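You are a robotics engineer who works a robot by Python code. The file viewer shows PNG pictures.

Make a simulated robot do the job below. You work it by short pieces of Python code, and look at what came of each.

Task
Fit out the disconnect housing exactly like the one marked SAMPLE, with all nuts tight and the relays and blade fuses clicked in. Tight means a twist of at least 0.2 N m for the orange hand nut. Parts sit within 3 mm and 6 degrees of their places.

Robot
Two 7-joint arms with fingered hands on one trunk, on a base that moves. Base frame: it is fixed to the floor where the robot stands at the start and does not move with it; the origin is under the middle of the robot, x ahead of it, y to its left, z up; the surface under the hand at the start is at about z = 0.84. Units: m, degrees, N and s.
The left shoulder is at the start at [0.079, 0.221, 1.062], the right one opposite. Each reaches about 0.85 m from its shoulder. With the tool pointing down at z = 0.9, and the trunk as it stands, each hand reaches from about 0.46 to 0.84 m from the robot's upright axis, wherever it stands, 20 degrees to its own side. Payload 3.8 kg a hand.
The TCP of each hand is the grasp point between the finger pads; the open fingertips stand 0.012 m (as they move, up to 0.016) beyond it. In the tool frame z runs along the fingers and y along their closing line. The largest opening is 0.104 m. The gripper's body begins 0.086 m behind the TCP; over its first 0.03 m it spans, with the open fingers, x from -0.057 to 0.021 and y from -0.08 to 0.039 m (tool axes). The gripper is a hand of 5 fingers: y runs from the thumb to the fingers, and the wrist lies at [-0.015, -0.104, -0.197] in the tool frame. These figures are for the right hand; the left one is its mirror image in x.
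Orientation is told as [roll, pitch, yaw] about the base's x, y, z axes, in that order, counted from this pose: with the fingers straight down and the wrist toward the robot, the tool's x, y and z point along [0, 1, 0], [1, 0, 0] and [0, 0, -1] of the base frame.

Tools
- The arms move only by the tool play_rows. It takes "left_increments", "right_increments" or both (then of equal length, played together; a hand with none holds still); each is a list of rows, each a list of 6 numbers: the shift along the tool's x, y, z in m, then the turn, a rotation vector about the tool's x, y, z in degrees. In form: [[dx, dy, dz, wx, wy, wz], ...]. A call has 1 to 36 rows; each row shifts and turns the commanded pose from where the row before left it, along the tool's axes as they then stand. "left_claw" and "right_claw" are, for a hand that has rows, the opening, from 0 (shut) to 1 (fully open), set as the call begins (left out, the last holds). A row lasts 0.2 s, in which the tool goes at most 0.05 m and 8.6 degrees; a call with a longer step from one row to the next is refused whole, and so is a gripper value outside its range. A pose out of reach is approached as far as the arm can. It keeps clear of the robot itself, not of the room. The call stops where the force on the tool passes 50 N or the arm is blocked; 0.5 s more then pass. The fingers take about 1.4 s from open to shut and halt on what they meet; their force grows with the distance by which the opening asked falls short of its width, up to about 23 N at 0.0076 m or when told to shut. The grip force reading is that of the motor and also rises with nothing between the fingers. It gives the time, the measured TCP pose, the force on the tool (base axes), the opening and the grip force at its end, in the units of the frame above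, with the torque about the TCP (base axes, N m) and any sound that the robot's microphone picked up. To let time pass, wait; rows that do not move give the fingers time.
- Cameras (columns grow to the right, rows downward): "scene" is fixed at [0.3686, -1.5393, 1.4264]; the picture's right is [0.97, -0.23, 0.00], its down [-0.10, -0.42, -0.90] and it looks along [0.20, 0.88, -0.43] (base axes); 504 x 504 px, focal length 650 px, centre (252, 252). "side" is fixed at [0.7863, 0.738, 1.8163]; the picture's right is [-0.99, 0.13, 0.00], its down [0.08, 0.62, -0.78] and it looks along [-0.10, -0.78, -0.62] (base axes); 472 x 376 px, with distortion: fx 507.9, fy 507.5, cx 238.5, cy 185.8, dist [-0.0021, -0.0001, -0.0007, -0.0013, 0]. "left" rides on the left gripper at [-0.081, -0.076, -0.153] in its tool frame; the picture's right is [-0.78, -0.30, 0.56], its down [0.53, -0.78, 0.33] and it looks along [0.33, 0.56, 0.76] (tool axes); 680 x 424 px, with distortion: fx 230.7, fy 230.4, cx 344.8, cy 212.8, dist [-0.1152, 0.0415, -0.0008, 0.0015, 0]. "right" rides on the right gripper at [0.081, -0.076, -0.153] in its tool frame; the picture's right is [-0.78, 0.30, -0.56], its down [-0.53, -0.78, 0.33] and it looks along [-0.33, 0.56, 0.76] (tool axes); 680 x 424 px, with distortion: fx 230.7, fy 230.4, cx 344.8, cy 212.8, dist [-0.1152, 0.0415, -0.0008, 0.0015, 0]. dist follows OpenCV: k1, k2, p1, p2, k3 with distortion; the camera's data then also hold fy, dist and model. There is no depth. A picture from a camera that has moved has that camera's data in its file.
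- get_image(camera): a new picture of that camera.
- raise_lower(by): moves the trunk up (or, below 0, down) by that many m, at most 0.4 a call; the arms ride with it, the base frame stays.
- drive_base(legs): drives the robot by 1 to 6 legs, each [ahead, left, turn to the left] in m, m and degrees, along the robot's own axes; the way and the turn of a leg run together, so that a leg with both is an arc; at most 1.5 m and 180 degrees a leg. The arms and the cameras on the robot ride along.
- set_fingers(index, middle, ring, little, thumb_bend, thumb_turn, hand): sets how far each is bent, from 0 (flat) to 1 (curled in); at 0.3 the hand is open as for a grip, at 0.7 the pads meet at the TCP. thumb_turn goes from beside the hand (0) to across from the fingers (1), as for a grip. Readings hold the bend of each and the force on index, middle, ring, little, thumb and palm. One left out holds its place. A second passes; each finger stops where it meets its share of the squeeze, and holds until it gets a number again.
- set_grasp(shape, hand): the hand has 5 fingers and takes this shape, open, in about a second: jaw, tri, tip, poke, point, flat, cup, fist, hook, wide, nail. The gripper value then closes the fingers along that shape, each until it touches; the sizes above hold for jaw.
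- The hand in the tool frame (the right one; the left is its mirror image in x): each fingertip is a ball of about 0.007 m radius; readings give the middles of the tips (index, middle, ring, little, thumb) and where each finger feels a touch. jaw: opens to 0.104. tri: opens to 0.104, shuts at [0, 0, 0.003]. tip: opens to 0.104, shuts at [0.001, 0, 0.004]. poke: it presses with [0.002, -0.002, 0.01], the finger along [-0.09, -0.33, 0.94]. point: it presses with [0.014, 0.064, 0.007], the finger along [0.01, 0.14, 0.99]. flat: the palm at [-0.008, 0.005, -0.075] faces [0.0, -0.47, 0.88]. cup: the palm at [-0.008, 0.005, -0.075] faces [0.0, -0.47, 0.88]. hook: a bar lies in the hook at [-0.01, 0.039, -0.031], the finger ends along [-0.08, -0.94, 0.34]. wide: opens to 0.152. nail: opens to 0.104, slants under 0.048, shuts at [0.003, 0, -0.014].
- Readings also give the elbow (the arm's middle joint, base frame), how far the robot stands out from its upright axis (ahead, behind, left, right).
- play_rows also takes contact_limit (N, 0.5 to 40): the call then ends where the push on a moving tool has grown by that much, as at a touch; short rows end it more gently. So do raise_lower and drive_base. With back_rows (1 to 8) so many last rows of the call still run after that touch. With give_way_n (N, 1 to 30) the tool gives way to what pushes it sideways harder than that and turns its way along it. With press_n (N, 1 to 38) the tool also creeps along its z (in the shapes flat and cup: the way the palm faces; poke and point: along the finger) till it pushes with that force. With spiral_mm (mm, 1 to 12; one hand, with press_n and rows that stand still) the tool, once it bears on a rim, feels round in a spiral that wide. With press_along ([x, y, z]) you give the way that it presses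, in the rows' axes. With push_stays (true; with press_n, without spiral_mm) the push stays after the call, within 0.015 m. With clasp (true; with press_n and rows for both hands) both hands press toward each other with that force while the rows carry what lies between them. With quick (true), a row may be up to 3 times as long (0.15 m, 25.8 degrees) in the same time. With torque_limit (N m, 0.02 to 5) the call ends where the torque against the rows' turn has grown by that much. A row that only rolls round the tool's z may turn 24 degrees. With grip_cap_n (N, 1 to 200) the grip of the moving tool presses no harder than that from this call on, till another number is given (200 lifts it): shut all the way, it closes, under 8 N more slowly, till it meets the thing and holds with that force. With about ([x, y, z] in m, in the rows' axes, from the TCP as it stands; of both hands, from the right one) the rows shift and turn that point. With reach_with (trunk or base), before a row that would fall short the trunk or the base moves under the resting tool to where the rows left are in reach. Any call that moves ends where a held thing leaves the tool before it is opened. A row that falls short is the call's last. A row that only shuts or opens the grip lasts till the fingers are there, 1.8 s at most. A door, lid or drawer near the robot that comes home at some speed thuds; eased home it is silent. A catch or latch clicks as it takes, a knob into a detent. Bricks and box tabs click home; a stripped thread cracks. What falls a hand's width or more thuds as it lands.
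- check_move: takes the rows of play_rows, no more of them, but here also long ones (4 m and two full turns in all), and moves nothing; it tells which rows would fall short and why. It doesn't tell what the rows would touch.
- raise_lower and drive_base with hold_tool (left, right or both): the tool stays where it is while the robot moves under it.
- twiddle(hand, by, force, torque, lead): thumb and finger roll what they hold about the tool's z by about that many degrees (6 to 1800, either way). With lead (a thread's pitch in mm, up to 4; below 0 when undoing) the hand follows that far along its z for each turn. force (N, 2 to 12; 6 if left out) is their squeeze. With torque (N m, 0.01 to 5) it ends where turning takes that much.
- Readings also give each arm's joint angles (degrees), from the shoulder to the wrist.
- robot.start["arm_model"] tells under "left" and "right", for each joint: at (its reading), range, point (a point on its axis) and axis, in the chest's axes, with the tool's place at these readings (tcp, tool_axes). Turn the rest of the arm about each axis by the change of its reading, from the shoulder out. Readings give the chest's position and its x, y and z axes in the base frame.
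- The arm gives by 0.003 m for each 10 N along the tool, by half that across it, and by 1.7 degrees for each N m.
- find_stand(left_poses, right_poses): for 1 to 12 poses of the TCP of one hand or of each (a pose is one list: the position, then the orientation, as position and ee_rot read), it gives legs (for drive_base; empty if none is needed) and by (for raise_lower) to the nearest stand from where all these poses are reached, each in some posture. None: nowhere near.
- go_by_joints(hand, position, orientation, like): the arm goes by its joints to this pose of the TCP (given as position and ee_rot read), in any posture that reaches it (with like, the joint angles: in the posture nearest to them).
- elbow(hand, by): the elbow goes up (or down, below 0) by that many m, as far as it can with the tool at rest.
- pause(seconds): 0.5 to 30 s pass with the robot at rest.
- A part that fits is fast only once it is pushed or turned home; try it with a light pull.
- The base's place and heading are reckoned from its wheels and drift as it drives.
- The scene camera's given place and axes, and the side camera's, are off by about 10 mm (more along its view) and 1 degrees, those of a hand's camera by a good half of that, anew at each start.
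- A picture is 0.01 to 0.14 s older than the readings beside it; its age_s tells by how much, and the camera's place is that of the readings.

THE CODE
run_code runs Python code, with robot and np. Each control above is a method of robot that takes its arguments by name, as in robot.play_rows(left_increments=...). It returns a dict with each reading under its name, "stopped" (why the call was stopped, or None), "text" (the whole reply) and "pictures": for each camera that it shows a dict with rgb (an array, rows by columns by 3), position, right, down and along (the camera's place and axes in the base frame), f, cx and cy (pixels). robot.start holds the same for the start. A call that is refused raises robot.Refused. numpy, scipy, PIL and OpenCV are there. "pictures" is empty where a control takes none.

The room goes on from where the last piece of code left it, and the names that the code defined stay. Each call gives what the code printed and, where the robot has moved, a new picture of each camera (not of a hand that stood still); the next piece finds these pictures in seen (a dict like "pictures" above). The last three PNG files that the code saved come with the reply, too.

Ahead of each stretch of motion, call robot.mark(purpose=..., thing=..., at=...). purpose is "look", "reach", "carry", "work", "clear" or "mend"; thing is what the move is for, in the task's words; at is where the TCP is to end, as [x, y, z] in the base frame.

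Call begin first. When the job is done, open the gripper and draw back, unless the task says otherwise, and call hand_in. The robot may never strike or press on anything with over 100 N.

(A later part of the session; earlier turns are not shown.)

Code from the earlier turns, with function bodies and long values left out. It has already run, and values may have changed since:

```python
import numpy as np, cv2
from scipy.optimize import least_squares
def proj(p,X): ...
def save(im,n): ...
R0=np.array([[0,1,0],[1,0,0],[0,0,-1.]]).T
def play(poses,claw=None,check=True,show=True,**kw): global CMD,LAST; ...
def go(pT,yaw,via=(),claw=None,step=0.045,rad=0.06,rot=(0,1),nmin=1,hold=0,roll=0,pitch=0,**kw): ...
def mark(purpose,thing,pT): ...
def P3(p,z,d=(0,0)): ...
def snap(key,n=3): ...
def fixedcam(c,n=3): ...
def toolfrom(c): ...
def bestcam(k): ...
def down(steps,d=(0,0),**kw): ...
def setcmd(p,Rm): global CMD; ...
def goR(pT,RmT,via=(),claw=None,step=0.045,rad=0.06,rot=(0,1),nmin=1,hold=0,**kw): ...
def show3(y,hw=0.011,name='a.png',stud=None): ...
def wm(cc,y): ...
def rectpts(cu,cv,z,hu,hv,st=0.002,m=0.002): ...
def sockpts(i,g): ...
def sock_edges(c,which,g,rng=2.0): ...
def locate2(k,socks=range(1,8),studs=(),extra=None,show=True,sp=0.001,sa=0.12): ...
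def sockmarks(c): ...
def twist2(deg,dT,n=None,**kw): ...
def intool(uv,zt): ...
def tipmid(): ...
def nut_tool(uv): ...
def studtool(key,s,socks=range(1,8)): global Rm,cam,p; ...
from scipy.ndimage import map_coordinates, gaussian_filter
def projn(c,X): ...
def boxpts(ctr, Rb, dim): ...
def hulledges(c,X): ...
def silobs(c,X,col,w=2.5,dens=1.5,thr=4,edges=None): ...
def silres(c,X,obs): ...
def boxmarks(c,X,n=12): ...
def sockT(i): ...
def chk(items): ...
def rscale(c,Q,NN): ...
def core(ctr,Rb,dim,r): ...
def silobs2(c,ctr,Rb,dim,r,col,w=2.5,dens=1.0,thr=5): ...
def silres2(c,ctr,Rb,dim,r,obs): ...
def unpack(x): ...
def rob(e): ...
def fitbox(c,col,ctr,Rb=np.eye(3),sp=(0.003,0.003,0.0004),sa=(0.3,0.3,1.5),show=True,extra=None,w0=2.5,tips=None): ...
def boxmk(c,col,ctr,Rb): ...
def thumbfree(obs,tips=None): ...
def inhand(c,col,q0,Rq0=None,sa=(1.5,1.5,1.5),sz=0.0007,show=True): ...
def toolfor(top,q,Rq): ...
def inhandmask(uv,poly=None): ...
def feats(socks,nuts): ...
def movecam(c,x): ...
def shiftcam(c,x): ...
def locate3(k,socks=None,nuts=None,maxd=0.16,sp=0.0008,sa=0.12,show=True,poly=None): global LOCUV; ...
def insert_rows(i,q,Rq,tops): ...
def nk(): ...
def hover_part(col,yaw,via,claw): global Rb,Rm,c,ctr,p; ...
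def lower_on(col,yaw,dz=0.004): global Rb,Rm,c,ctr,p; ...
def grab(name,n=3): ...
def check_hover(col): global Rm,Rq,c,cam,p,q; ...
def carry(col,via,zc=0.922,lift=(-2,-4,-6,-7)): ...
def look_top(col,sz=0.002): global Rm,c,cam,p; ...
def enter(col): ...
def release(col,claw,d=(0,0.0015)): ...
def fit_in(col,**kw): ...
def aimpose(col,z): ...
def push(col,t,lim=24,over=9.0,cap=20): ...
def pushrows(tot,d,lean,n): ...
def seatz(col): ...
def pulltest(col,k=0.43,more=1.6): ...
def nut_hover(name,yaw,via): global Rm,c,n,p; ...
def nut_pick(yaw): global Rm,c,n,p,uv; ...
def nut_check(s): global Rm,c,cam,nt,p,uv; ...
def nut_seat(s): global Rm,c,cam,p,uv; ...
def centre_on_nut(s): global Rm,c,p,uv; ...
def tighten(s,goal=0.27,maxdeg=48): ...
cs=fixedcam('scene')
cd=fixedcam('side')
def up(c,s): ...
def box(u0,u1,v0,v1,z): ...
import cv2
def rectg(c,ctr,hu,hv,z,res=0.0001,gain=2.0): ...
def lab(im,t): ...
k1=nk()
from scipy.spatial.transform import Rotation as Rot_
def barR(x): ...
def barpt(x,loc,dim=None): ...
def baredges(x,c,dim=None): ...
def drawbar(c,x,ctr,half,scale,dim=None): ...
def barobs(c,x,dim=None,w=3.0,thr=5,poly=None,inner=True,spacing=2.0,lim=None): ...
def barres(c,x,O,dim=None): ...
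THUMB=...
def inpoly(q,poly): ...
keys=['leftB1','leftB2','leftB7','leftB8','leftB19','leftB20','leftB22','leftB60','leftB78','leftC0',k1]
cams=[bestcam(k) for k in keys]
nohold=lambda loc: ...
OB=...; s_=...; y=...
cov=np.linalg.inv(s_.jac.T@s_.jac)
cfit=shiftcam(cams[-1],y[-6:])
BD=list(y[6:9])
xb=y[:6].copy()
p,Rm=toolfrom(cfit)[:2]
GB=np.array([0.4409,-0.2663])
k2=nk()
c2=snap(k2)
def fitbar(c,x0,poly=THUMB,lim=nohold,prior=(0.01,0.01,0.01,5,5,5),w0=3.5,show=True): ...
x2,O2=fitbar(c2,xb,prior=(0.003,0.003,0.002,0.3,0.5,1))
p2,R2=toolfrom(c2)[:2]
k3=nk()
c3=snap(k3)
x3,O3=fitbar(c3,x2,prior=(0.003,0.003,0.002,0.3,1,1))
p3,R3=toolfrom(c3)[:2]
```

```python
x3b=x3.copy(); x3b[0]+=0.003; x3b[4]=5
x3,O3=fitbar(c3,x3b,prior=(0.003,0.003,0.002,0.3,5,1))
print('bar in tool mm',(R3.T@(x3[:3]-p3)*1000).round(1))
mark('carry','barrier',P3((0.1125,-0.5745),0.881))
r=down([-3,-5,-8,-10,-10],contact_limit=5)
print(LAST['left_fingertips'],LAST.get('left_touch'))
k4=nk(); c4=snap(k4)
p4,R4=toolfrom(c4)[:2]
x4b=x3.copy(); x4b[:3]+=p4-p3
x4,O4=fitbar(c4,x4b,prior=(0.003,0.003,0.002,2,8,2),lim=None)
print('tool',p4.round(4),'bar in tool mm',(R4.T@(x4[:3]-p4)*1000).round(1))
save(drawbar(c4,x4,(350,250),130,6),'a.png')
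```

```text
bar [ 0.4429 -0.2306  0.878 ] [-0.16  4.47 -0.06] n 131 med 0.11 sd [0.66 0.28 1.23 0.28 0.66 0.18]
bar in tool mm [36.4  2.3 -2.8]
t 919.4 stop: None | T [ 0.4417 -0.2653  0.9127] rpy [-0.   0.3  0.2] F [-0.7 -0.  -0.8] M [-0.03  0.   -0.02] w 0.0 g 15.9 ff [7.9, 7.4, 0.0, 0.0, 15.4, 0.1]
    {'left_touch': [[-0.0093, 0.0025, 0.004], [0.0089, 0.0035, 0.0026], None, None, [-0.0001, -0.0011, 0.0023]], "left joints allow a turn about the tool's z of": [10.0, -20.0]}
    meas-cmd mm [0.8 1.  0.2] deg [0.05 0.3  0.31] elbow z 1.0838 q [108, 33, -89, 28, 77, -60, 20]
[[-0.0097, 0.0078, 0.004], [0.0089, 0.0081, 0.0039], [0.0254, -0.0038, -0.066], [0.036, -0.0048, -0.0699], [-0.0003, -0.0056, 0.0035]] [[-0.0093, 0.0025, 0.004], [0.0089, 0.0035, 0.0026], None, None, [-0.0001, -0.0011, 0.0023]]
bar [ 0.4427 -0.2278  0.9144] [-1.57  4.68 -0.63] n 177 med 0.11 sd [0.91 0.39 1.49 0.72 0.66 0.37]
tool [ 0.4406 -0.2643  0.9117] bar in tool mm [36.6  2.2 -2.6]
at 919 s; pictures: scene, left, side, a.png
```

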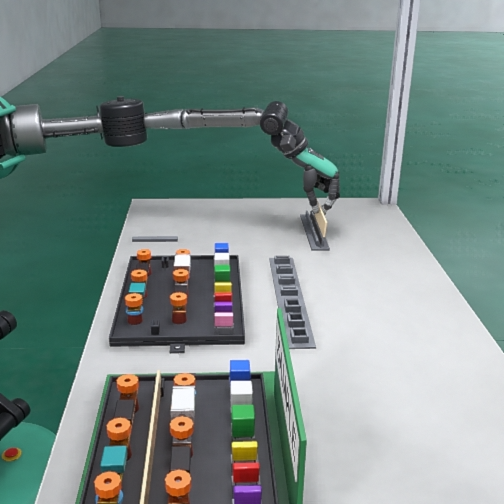

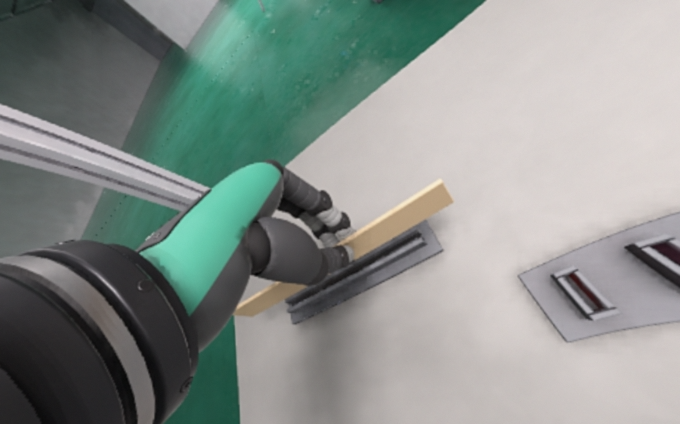

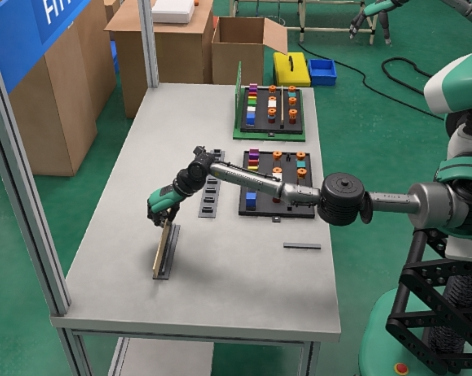

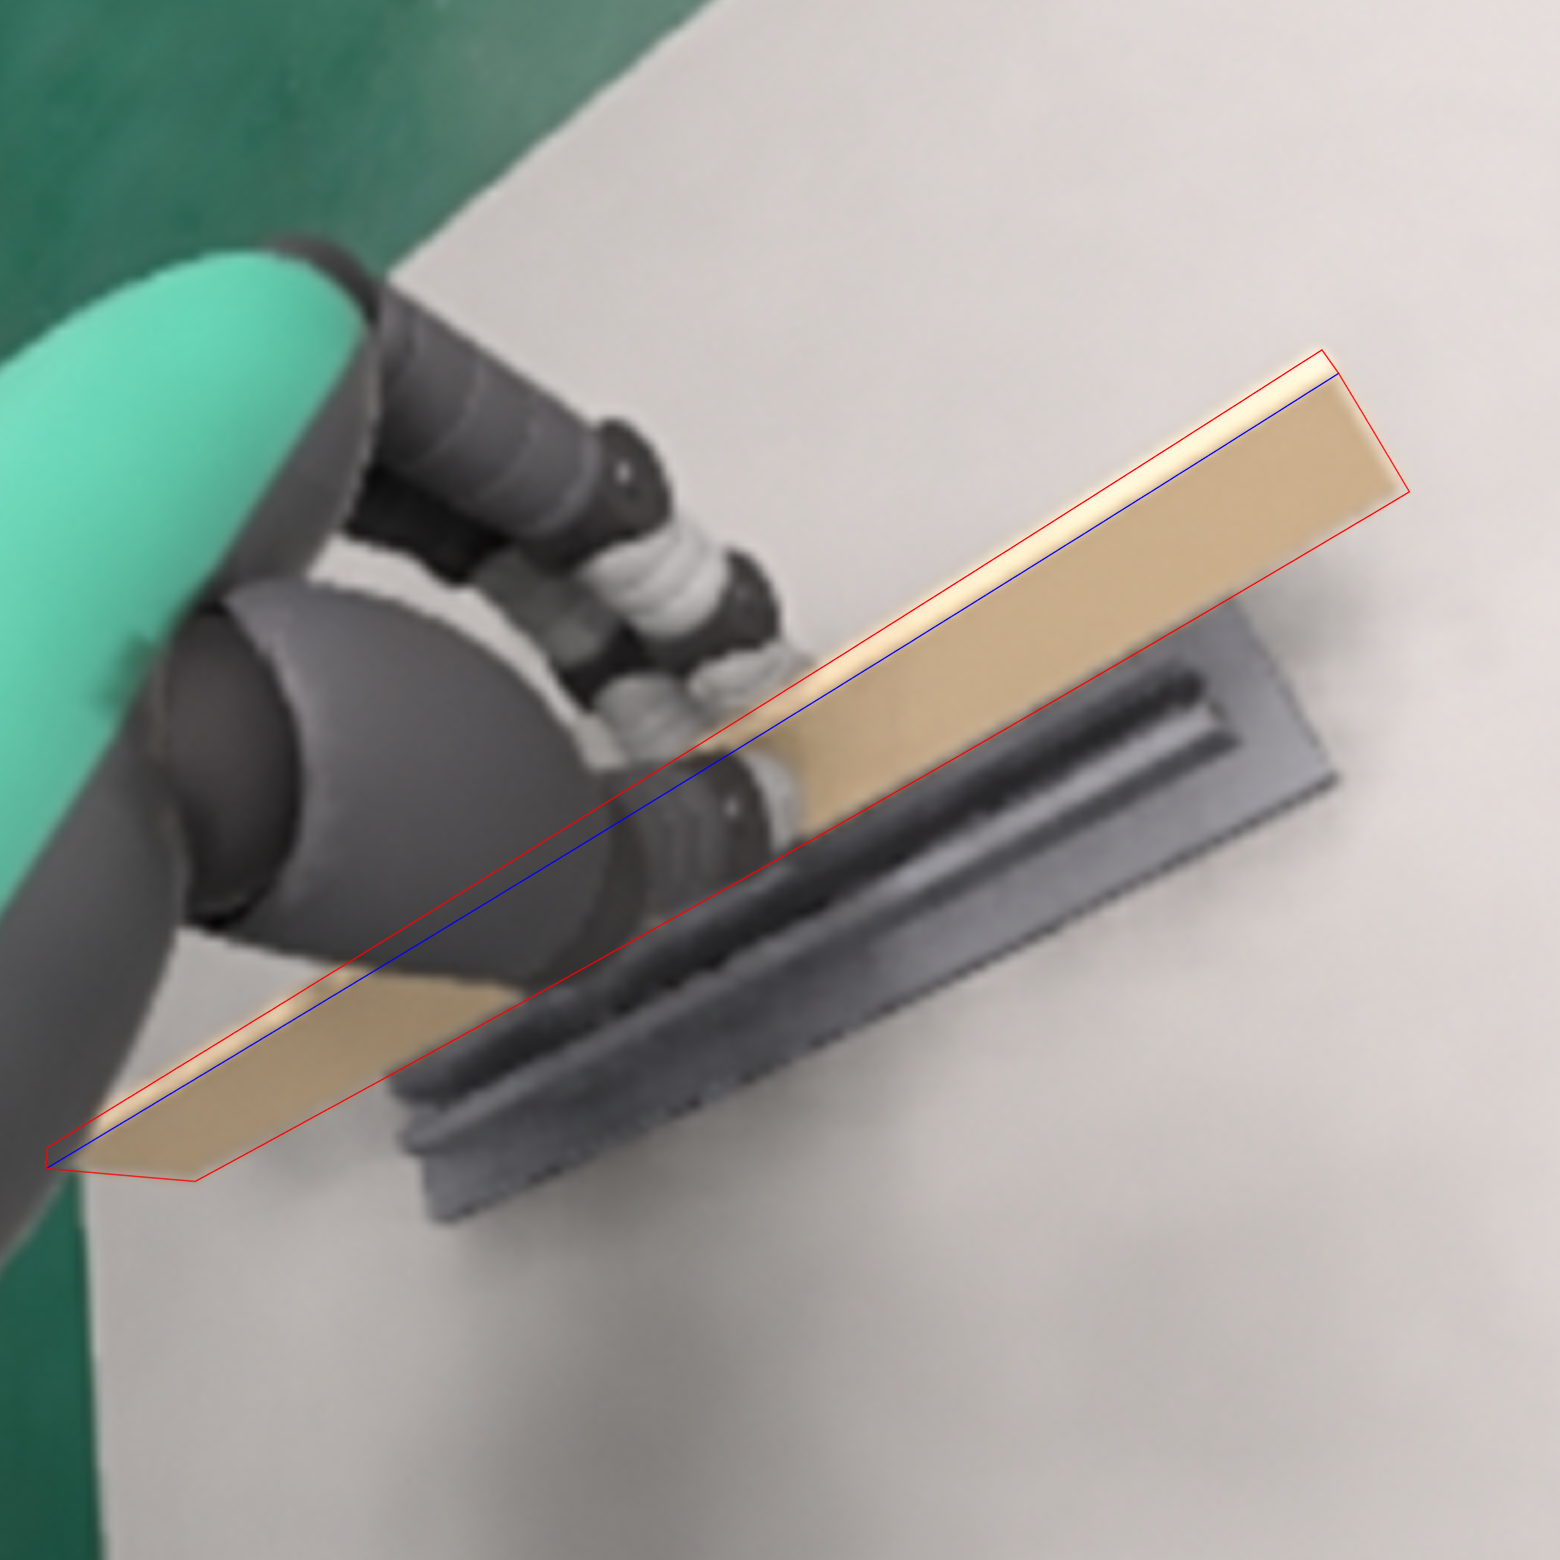

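```python
def relbar(x,p_,R_): return R_.T@(x[:3]-p_), R_.T@barR(x)
def toolbar(xd,rel):
    Rt=barR(xd)@rel[1].T; return xd[:3]-Rt@rel[0], Rt
def barfrom(p_,R_,rel): return np.r_[p_+R_@rel[0],Rot_.from_matrix(R_@rel[1]).as_euler('xyz',degrees=True)]
REL=relbar(x4,p4,R4)
xd=np.array([0.1125+0.001,-0.5382,0.865+0.0326+0.012,0,2,0])
pt,Rt=toolbar(xd,REL); print(pt.round(4),Rot_.from_matrix(Rt@R0.T).as_euler('xyz',degrees=True).round(2))
r=goR(pt,Rt,via=[np.array([0.41,-0.295,0.952]),np.array([0.27,-0.43,0.955]),np.array([0.114,-0.572,0.955])],step=0.032,rad=0.03,rot=(0.1,0.8))
print(LAST['left_fingertips'],LAST.get('left_touch'))
k5=nk(); c5=snap(k5); up(c5,2).save('a.png')
```

```text
[ 0.112  -0.5747  0.9058] [ 1.63 -2.46  0.83]
t 923.7 stop: None | T [ 0.1147 -0.577   0.9039] rpy [ 1.6 -2.4  1.2] F [ 0.3 -0.  -0.4] M [-0.01 -0.03 -0.03] w 0.0 g 16.0 ff [7.9, 7.5, 0.1, 0.0, 15.3, 0.0]
    {'left_touch': [[-0.0099, 0.0027, 0.003], [0.009, 0.003, 0.0026], None, None, [0.0005, -0.0016, 0.0035]], "left joints allow a turn about the tool's z of": [180.0, -100.0]}
    meas-cmd mm [ 2.7 -2.3 -1.9] deg [-0.02  0.06  0.37] elbow z 1.1214 q [117, 21, -98, 98, 63, -93, 98]
[[-0.0097, 0.0078, 0.004], [0.0089, 0.0081, 0.0039], [0.0254, -0.0038, -0.066], [0.036, -0.0048, -0.0699], [0.001, -0.006, 0.0034]] [[-0.0099, 0.0027, 0.003], [0.009, 0.003, 0.0026], None, None, [0.0005, -0.0016, 0.0035]]
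at 924 s; pictures: scene, left, side, a.png
```

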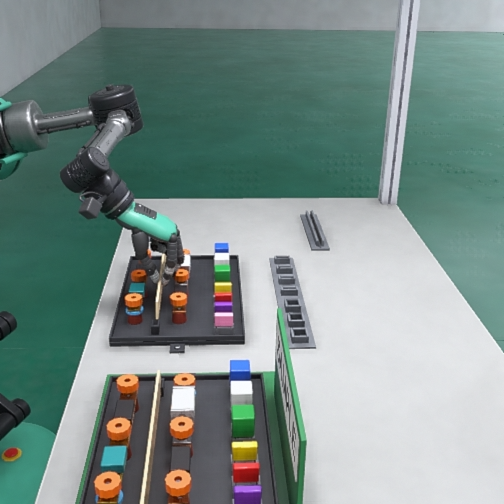

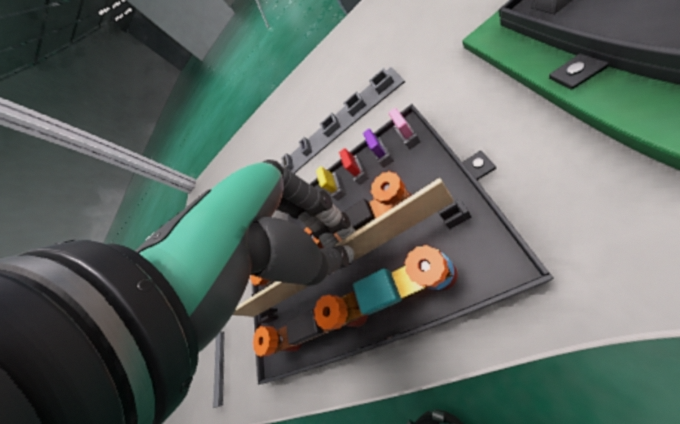

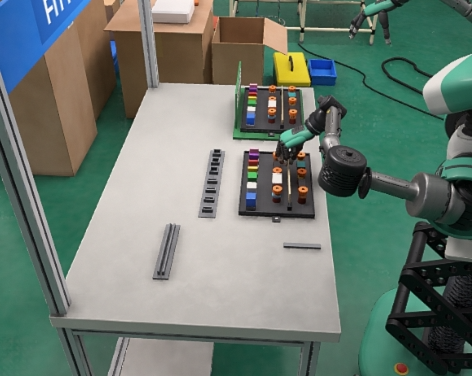

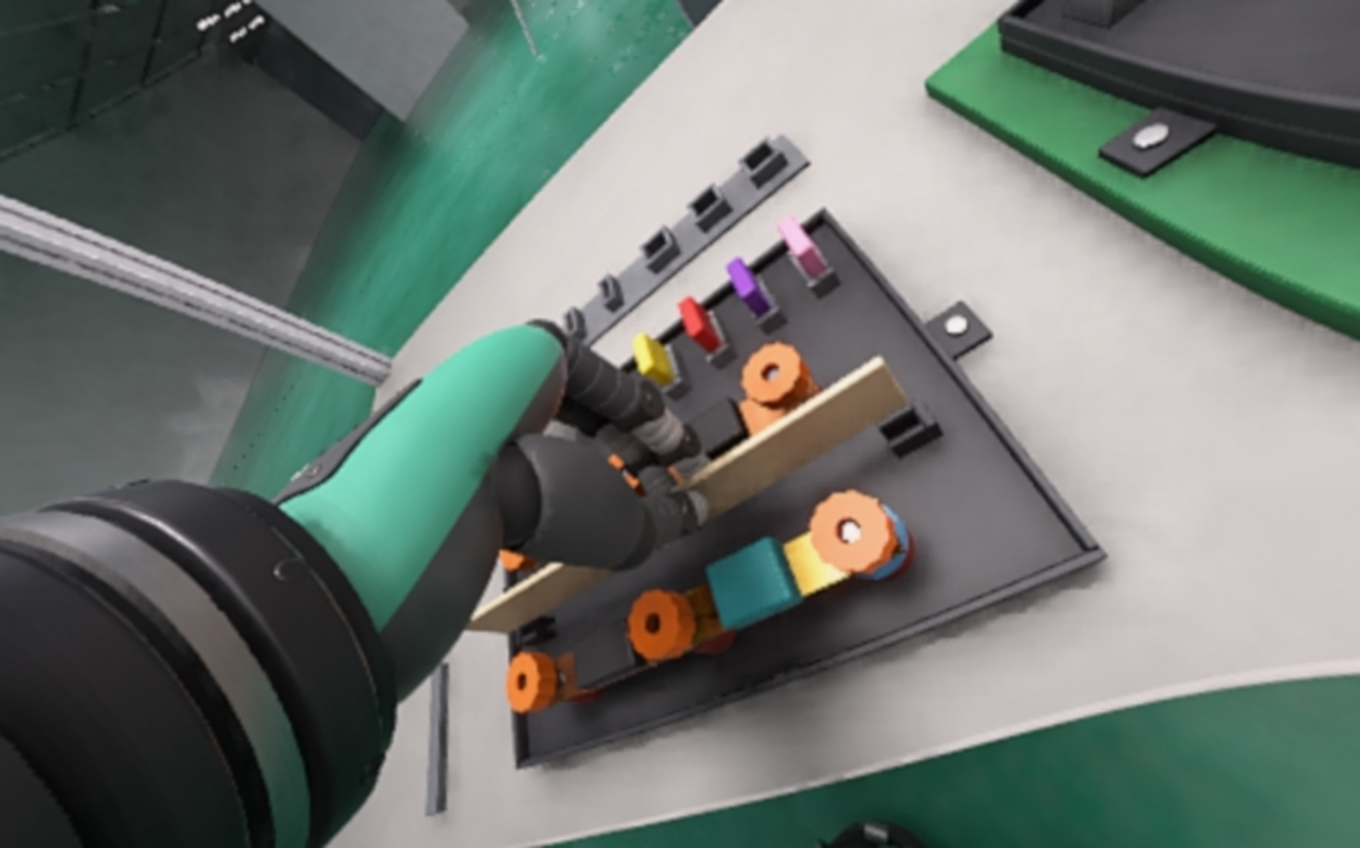

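```python
THUMB2=[(0,150),(270,150),(330,180),(354,215),(356,262),(326,282),(300,288),(250,282),(232,320),(200,424),(0,424)]
cc5,p5,R5=locate3(k5,socks=[],maxd=0.21,poly=THUMB2)
x5,O5=fitbar(cc5,barfrom(p5,R5,REL),prior=(0.002,0.002,0.002,2,3,2),lim=None,poly=THUMB2,w0=2.5)
print('pred',barfrom(p5,R5,REL).round(4))
def ends(x): 
    return {n:barpt(x,np.array([0,s*.5,-1.]))[0].round(4).tolist() for n,s in(('L',1),('R',-1))}
print(ends(x5))
GZ=0.865
def guidelines(side):
    s=1 if side=='L' else -1; v0=-0.5381+s*0.130; out=[]
    def rectl(u0,u1,va,vb): return np.array([[u0,va,GZ],[u1,va,GZ],[u1,vb,GZ],[u0,vb,GZ],[u0,va,GZ]])
    out.append(rectl(0.1125-0.0063,0.1125+0.0063,v0,v0+s*0.004))
    for q in(1,-1): out.append(rectl(0.1125+q*0.0038,0.1125+q*0.0063,v0-s*0.001,v0-s*0.0165))
    return out
def drawall(c,x,ctr,half,scale,gain=1.5):
    c_=dict(c); c_['rgb']=np.clip(c['rgb'].astype(float)*gain,0,255).astype(np.uint8)
    im=drawbar(c_,x,ctr,half,scale); o=np.round(ctr).astype(int)-half
    for sd in 'LR':
        for Lq in guidelines(sd):
            q=(projn(c,Lq)-o+0.5)*scale; cv2.polylines(im,[np.round(q*8).astype(np.int32)],False,(0,255,0),1,cv2.LINE_AA,3)
    return im
save(np.hstack([drawall(cc5,x5,(450,205),28,16),drawall(cc5,x5,(260,308),28,16)]),'a.png')
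cs=fixedcam('scene'); cd=fixedcam('side')
save(np.hstack([drawall(cs,x5,proj(cs,x5[:3]-[0,0.02,0.02]),50,9,1.2),drawall(cd,x5,proj(cd,x5[:3]-[0,-0.02,0.02]),50,9,1.2)]),'b.png')
cr=robot.get_image(camera='right'); print(cr.keys())
```

```text
Traceback (most recent call last):
  File "code206", line 2, in <module>
    cc5,p5,R5=locate3(k5,socks=[],maxd=0.21,poly=THUMB2)
              ~~~~~~~^^^^^^^^^^^^^^^^^^^^^^^^^^^^^^^^^^^
  File "code140", line 17, in locate3
    if not(5<q[j,0]<674 and 5<q[j,1]<418) or inhandmask(q[j],poly): continue
                                             ~~~~~~~~~~^^^^^^^^^^^
  File "code139", line 3, in inhandmask
    def inhandmask(uv,poly=None): return cv2.pointPolygonTest(HANDPOLY if poly is None else poly,(float(uv[0]),float(uv[1])),True)>-1.5
                                         ~~~~~~~~~~~~~~~~~~~~^^^^^^^^^^^^^^^^^^^^^^^^^^^^^^^^^^^^^^^^^^^^^^^^^^^^^^^^^^^^^^^^^^^^^
cv2.error: OpenCV(4.12.0) :-1: error: (-5:Bad argument) in function 'pointPolygonTest'
> Overload resolution failed:
>  - contour is not a numpy array, neither a scalar
>  - Expected Ptr<cv::UMat> for argument 'contour'
at 924 s; pictures: none, as the robot has not moved
```

```python
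THUMB2=np.array(THUMB2,np.float32)
cc5,p5,R5=locate3(k5,socks=[],maxd=0.21,poly=THUMB2)
x5,O5=fitbar(cc5,barfrom(p5,R5,REL),prior=(0.002,0.002,0.002,2,3,2),lim=None,poly=THUMB2,w0=2.5)
print('pred',barfrom(p5,R5,REL).round(4))
def ends(x): 
    return {n:barpt(x,np.array([0,s*.5,-1.]))[0].round(4).tolist() for n,s in(('L',1),('R',-1))}
print(ends(x5))
GZ=0.865
def guidelines(side):
    s=1 if side=='L' else -1; v0=-0.5381+s*0.130; out=[]
    def rectl(u0,u1,va,vb): return np.array([[u0,va,GZ],[u1,va,GZ],[u1,vb,GZ],[u0,vb,GZ],[u0,va,GZ]])
    out.append(rectl(0.1125-0.0063,0.1125+0.0063,v0,v0+s*0.004))
    for q in(1,-1): out.append(rectl(0.1125+q*0.0038,0.1125+q*0.0063,v0-s*0.001,v0-s*0.0165))
    return out
def drawall(c,x,ctr,half,scale,gain=1.5):
    c_=dict(c); c_['rgb']=np.clip(c['rgb'].astype(float)*gain,0,255).astype(np.uint8)
    im=drawbar(c_,x,ctr,half,scale); o=np.round(ctr).astype(int)-half
    for sd in 'LR':
        for Lq in guidelines(sd):
            q=(projn(c,Lq)-o+0.5)*scale; cv2.polylines(im,[np.round(q*8).astype(np.int32)],False,(0,255,0),1,cv2.LINE_AA,3)
    return im
save(np.hstack([drawall(cc5,x5,(450,205),28,16),drawall(cc5,x5,(260,308),28,16)]),'a.png')
cs=fixedcam('scene'); cd=fixedcam('side')
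save(np.hstack([drawall(cs,x5,proj(cs,x5[:3]-[0,0.02,0.02]),50,9,1.2),drawall(cd,x5,proj(cd,x5[:3]-[0,-0.02,0.02]),50,9,1.2)]),'b.png')
cr=robot.get_image(camera='right'); print(cr.keys())
```

```text
locate3 d mm [1.03 1.86 1.09] deg [-0.02  0.    0.02] bias [0.   0.19] tool [ 0.1151 -0.574   0.9048] {'NL': 15, 'FR': 13, 'NR': 14, 'NM': 15} med 0.26
bar [ 0.1165 -0.5375  0.9084] [-0.56  2.3   0.41] n 220 med 0.1 sd [0.81 0.31 1.3  0.55 0.49 0.33]
pred [ 0.1163 -0.5375  0.9086  0.0314  2.0867  0.4283]
{'L': [0.1142, -0.4079, 0.8746], 'R': [0.1162, -0.6678, 0.8771]}
dict_keys(['stopped', 'text', 'taken', 'pictures'])
at 924 s; pictures: a.png, b.png
```

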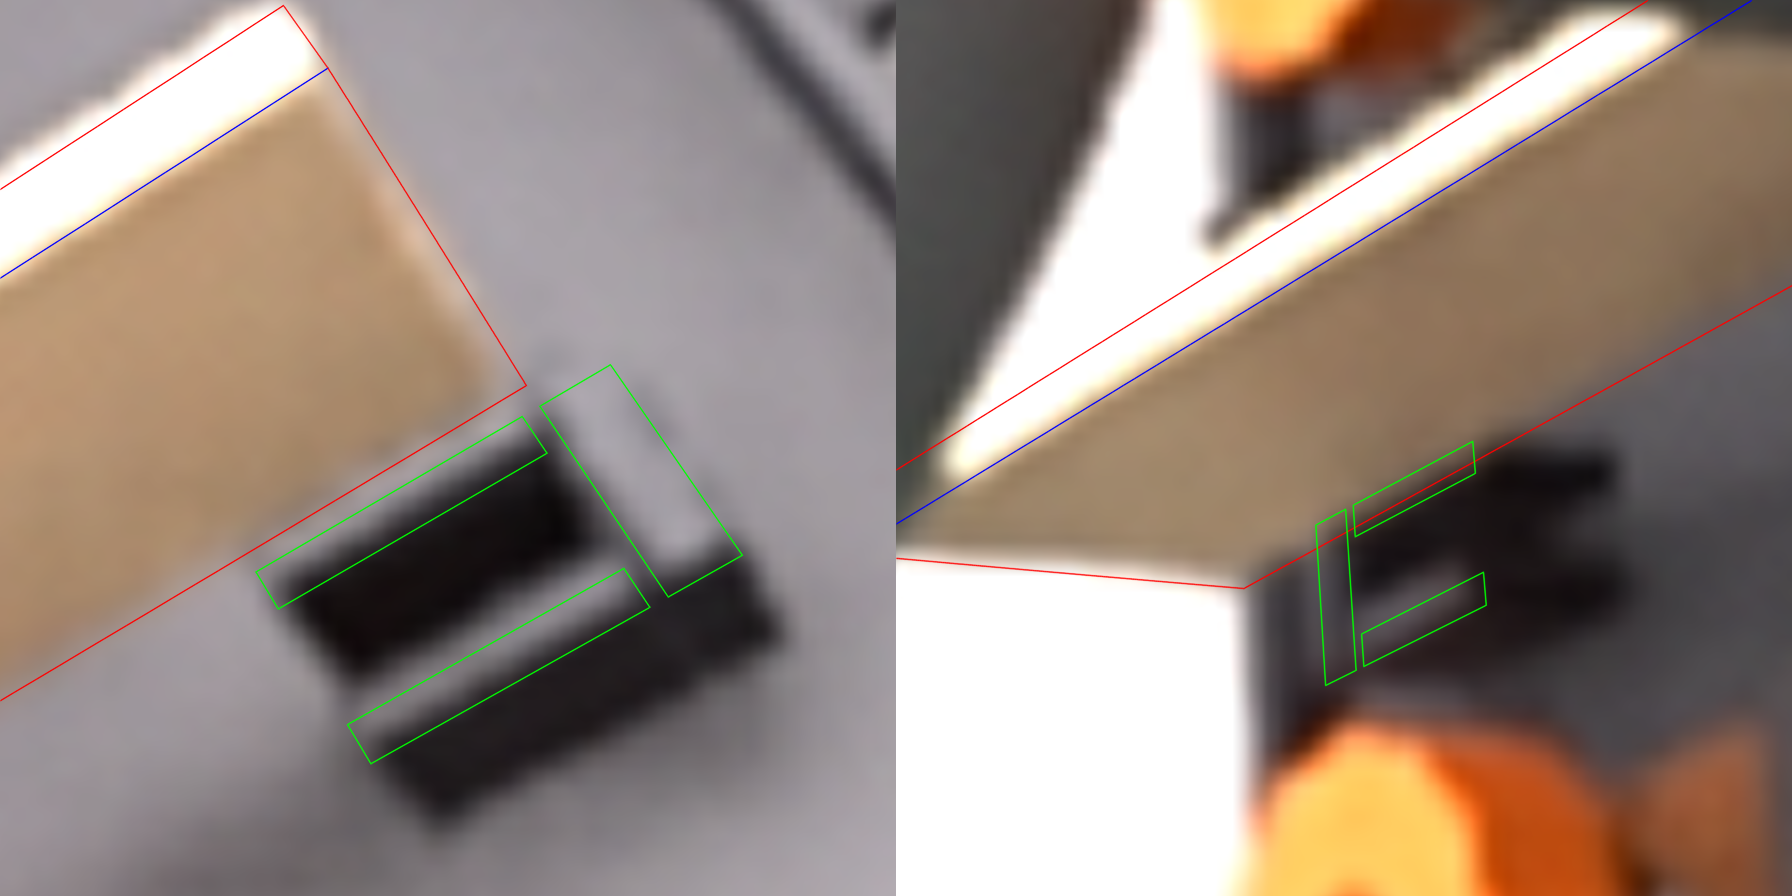

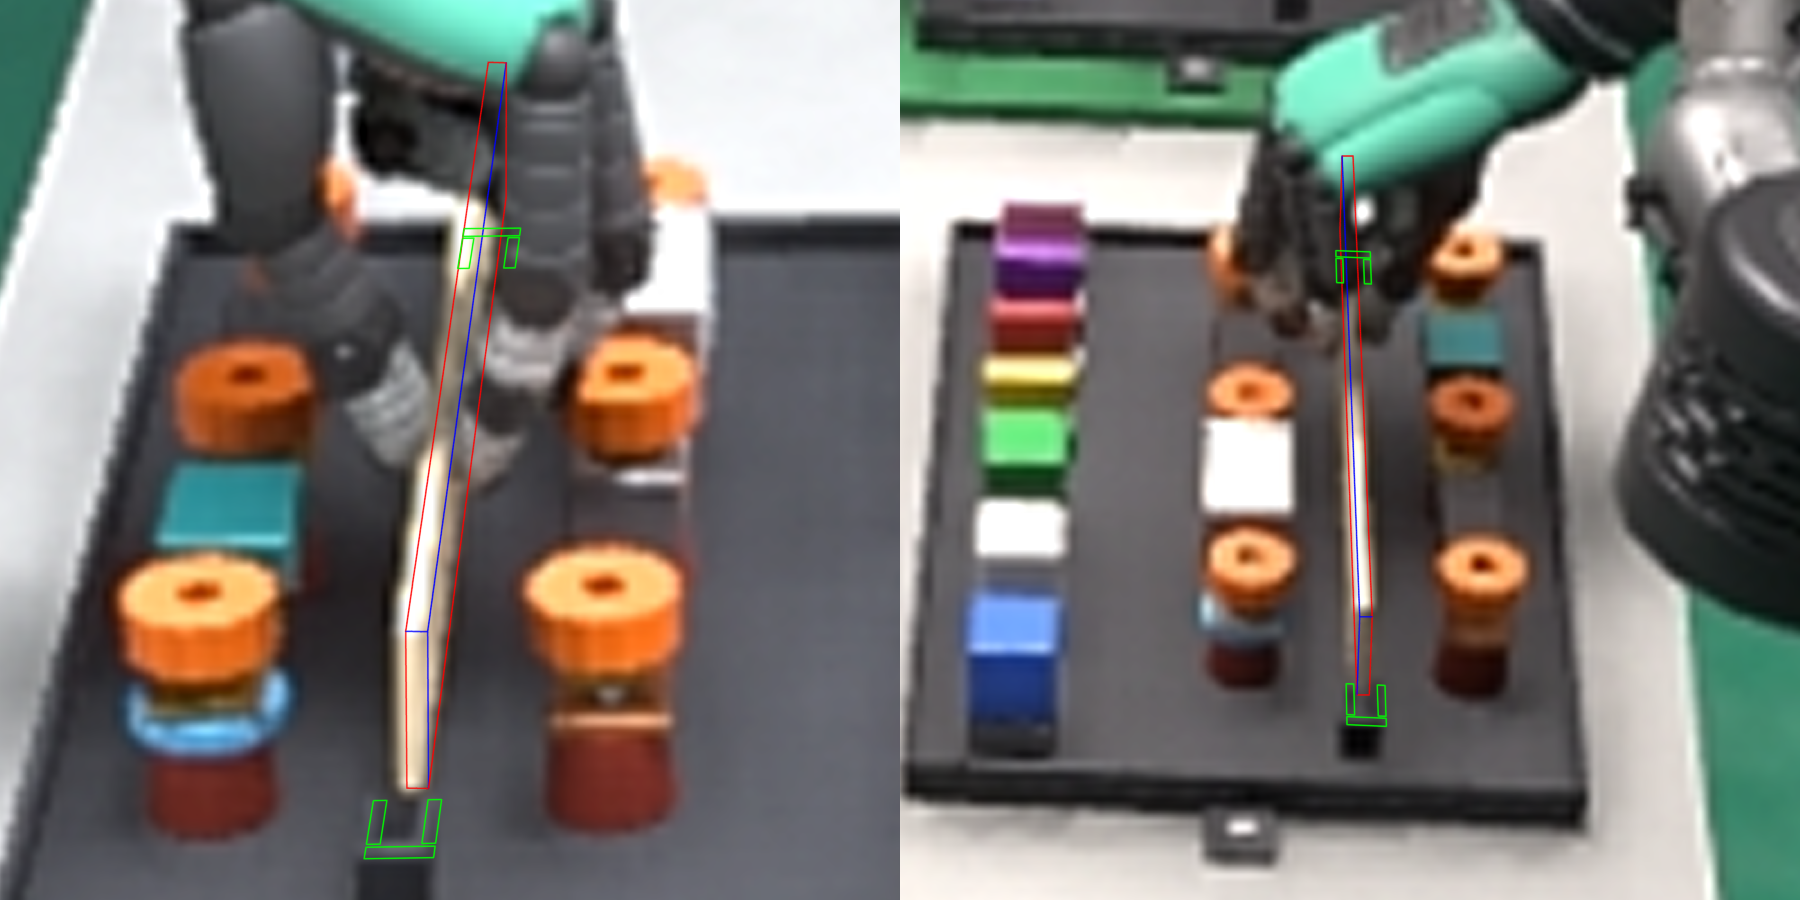

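```python
REL=relbar(x5,p5,R5)
setcmd(p5,R5)
xd=np.array([0.1131+0.0013,-0.5377,0.8655+0.0326+0.003,-0.2,2.3,-0.05])
pt,Rt=toolbar(xd,REL); print(pt.round(4),Rot_.from_matrix(Rt@R0.T).as_euler('xyz',degrees=True).round(2),ends(xd))
r=goR(pt,Rt,step=0.003,nmin=3,contact_limit=2.5)
k6=nk(); c6=snap(k6)
cc6,p6,R6=locate3(k6,socks=[],maxd=0.21,poly=THUMB2)
x6,O6=fitbar(cc6,barfrom(p6,R6,REL),prior=(0.001,0.001,0.001,0.7,1.5,0.7),lim=None,poly=THUMB2,w0=2.5)
print(ends(x6))
save(np.hstack([drawall(cc6,x6,(450,205),28,16),drawall(cc6,x6,(260,308),28,16)]),'a.png')
cs=fixedcam('scene'); cd=fixedcam('side')
save(np.hstack([drawall(cs,x6,proj(cs,np.array([0.1125,-0.667,0.87])),18,24,1.3),drawall(cd,x6,proj(cd,np.array([0.1125,-0.409,0.87])),18,24,1.3)]),'b.png')
```

```text
[ 0.1127 -0.5742  0.8973] [ 2.03 -2.38  0.77] {'L': [0.1132, -0.4079, 0.8681], 'R': [0.113, -0.6677, 0.869]}
t 924.7 stop: None | T [ 0.1104 -0.5763  0.8977] rpy [ 2.2 -2.4  0.5] F [0.3 0.8 0.5] M [-0.05 -0.02  0.01] w 0.0 g 15.5 ff [7.7, 7.4, 0.0, 0.0, 15.3, 0.0]
    {'left_touch': [[-0.0087, 0.0037, 0.0042], [0.0089, 0.0032, 0.0034], None, None, [0.0001, -0.0003, 0.0029]], "left joints allow a turn about the tool's z of": [180.0, -100.0]}
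    meas-cmd mm [-2.3 -2.1  0.4] deg [ 0.17 -0.05 -0.26] elbow z 1.1162 q [117, 21, -98, 98, 62, -93, 98]
locate3 d mm [1.18 1.51 0.71] deg [-0.08 -0.02  0.03] bias [-0.    0.13] tool [ 0.111  -0.5751  0.8979] {'NL': 15, 'FR': 14, 'NR': 6, 'NM': 15} med 0.32
bar [ 0.1128 -0.5386  0.9018] [-0.16  2.31 -0.27] n 199 med 0.17 sd [0.47 0.28 0.74 0.37 0.43 0.23]
{'L': [0.1121, -0.4088, 0.8689], 'R': [0.1109, -0.6686, 0.8696]}
at 925 s; pictures: scene, left, side, a.png, b.png
```

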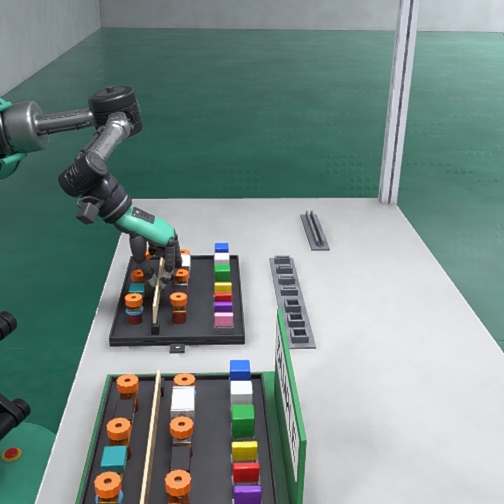

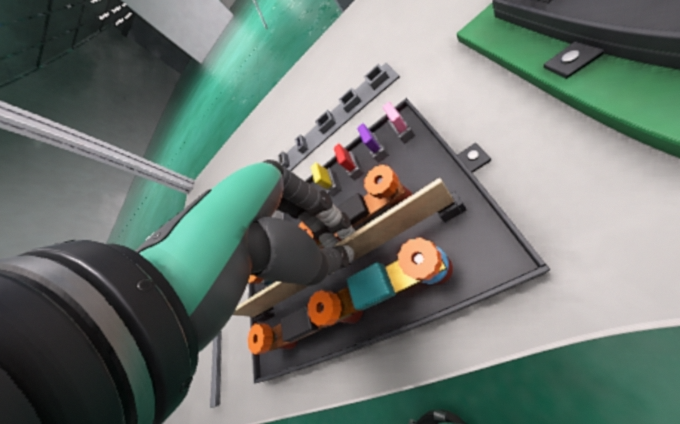

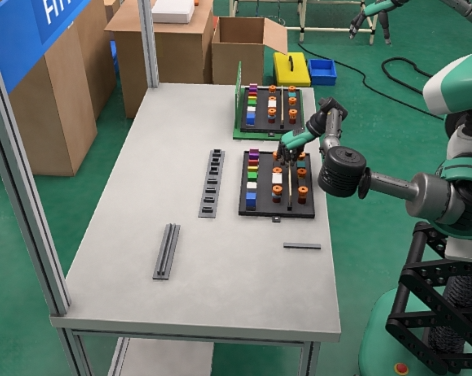

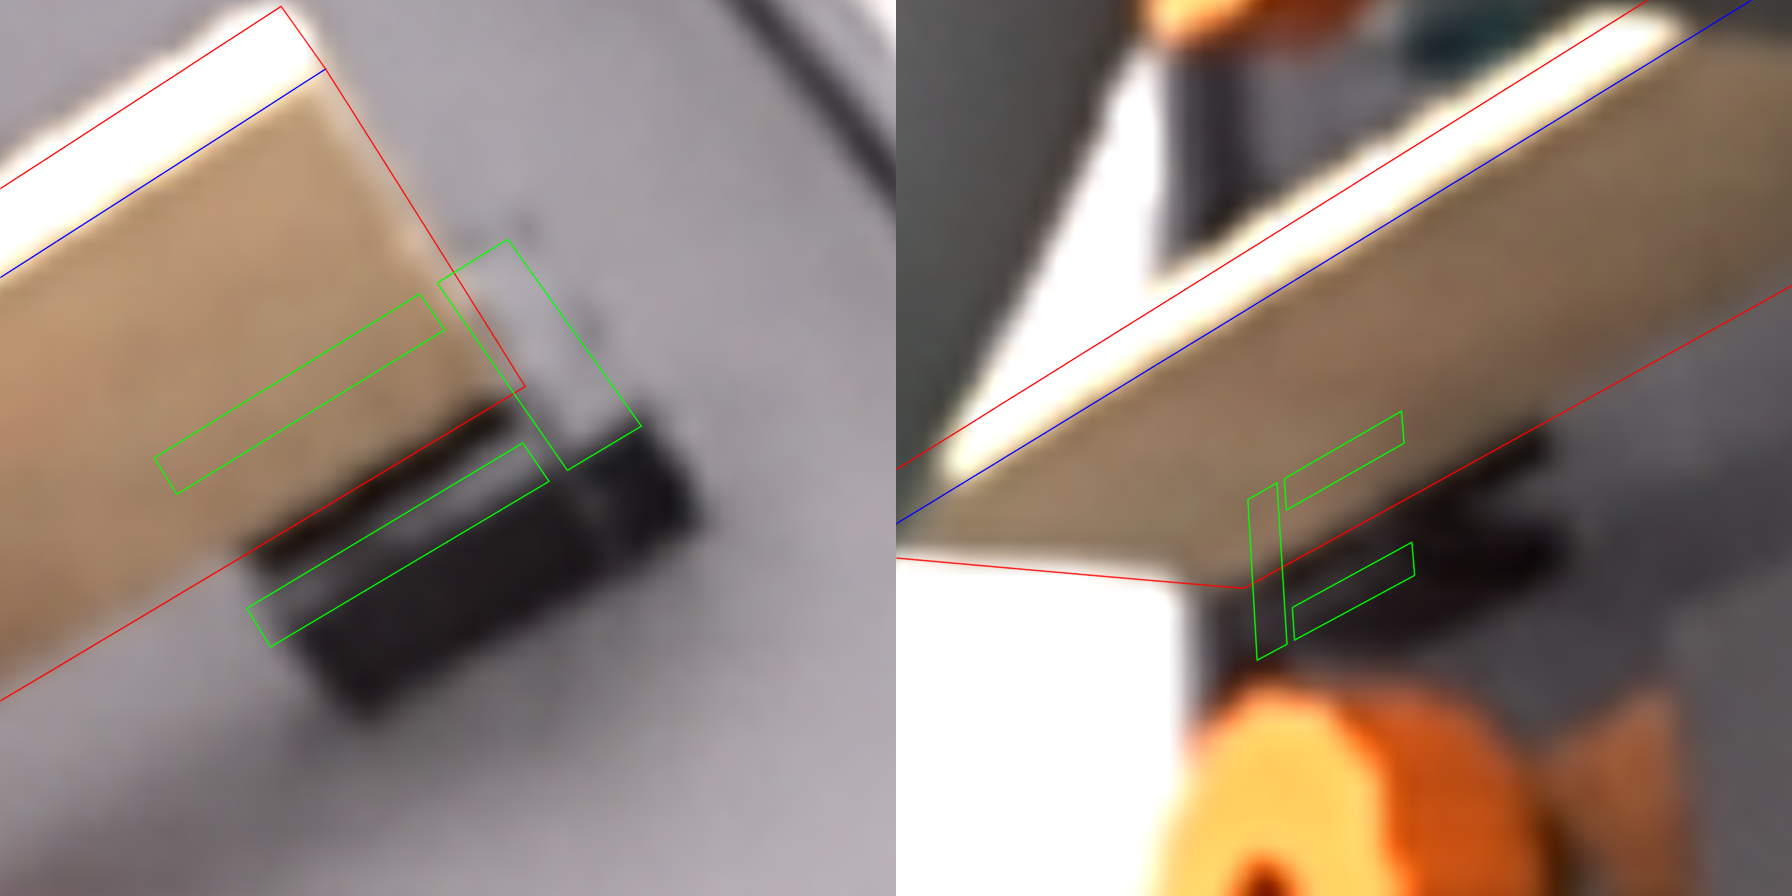

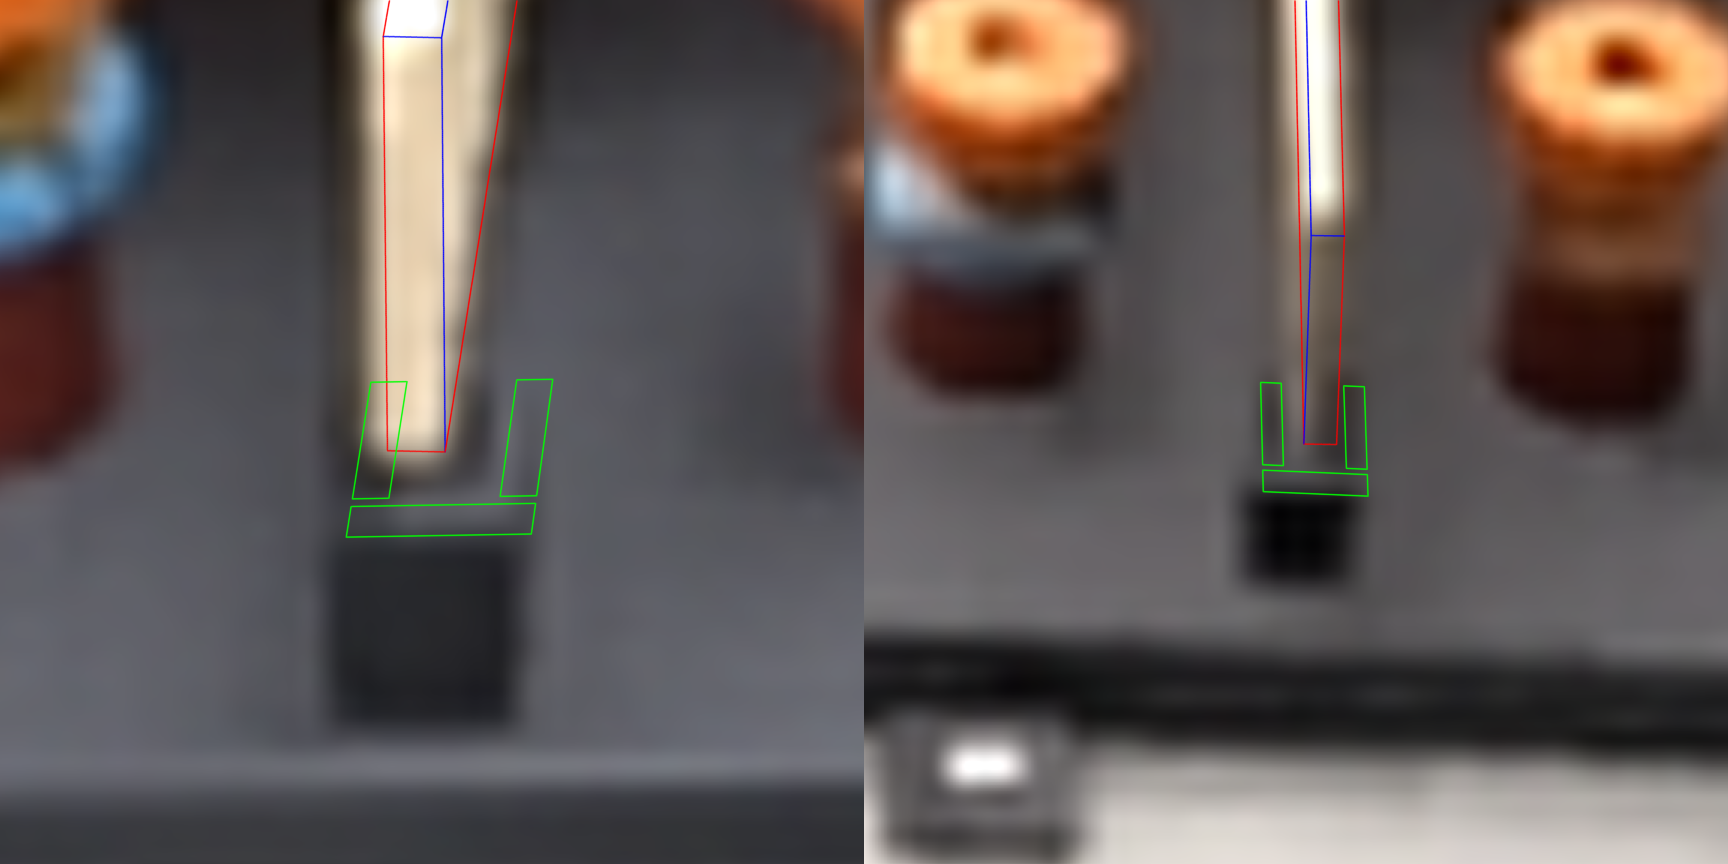

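```python
REL=relbar(x6,p6,R6)
r=down([0.8,1.2,1.5,1.5,1.5,1.5],d=(0.0014,0.0008),contact_limit=2.0)
k7=nk(); c7=snap(k7)
cc7,p7,R7=locate3(k7,socks=[],maxd=0.21,poly=THUMB2)
x7,O7=fitbar(cc7,barfrom(p7,R7,REL),prior=(0.001,0.001,0.001,0.7,1.5,0.7),lim=lambda loc:not(loc[2]<-0.8 and abs(loc[1])>0.42),poly=THUMB2,w0=2.5)
print(ends(x7))
save(np.hstack([drawall(cc7,x7,(450,205),28,16),drawall(cc7,x7,(260,308),28,16)]),'a.png')
cs=fixedcam('scene'); cd=fixedcam('side')
save(np.hstack([drawall(cs,x7,proj(cs,np.array([0.1125,-0.667,0.87])),18,24,1.3),drawall(cd,x7,proj(cd,np.array([0.1125,-0.409,0.87])),18,24,1.3)]),'b.png')
```

```text
t 926.6 stop: stopped in row 6 (left hand): the force on the tool changed by as much as was asked; the commanded pose now lies on the row's line, as far along as the tool got | T [ 0.1116 -0.5748  0.892 ] rpy [ 2.3 -2.4  0.7] F [ 0.5 -0.8 -0.9] M [-0.04 -0.03 -0.03] w 0.0 g 15.9 ff [8.8, 7.2, 0.0, 0.0, 15.6, 0.0]
    {'left_touch': [[-0.0084, 0.0035, 0.0043], [0.009, 0.0027, 0.0027], None, None, [0.0, -0.0007, 0.0026]], "left joints allow a turn about the tool's z of": [180.0, -100.0], 'stopped in row 6 (left hand)': "the force on the tool changed by as much as was asked; the commanded pose now lies on the row's line, as far along as the tool got"}
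    meas-cmd mm [-2.5 -1.4  2.7] deg [ 0.26 -0.07 -0.05] elbow z 1.1159 q [116, 21, -100, 98, 62, -92, 99]
locate3 d mm [0.98 0.99 0.08] deg [-0.08  0.01  0.05] bias [-0.    0.16] tool [ 0.1122 -0.574   0.8921] {'NL': 15, 'FR': 12, 'NR': 13, 'NM': 15} med 0.37
bar [ 0.1139 -0.5375  0.8962] [ 0.12  1.66 -0.45] n 154 med 0.19 sd [0.49 0.28 0.79 0.43 0.52 0.27]
{'L': [0.1139, -0.4075, 0.8639], 'R': [0.1119, -0.6673, 0.8634]}
at 927 s; pictures: scene, left, side, a.png, b.png
```

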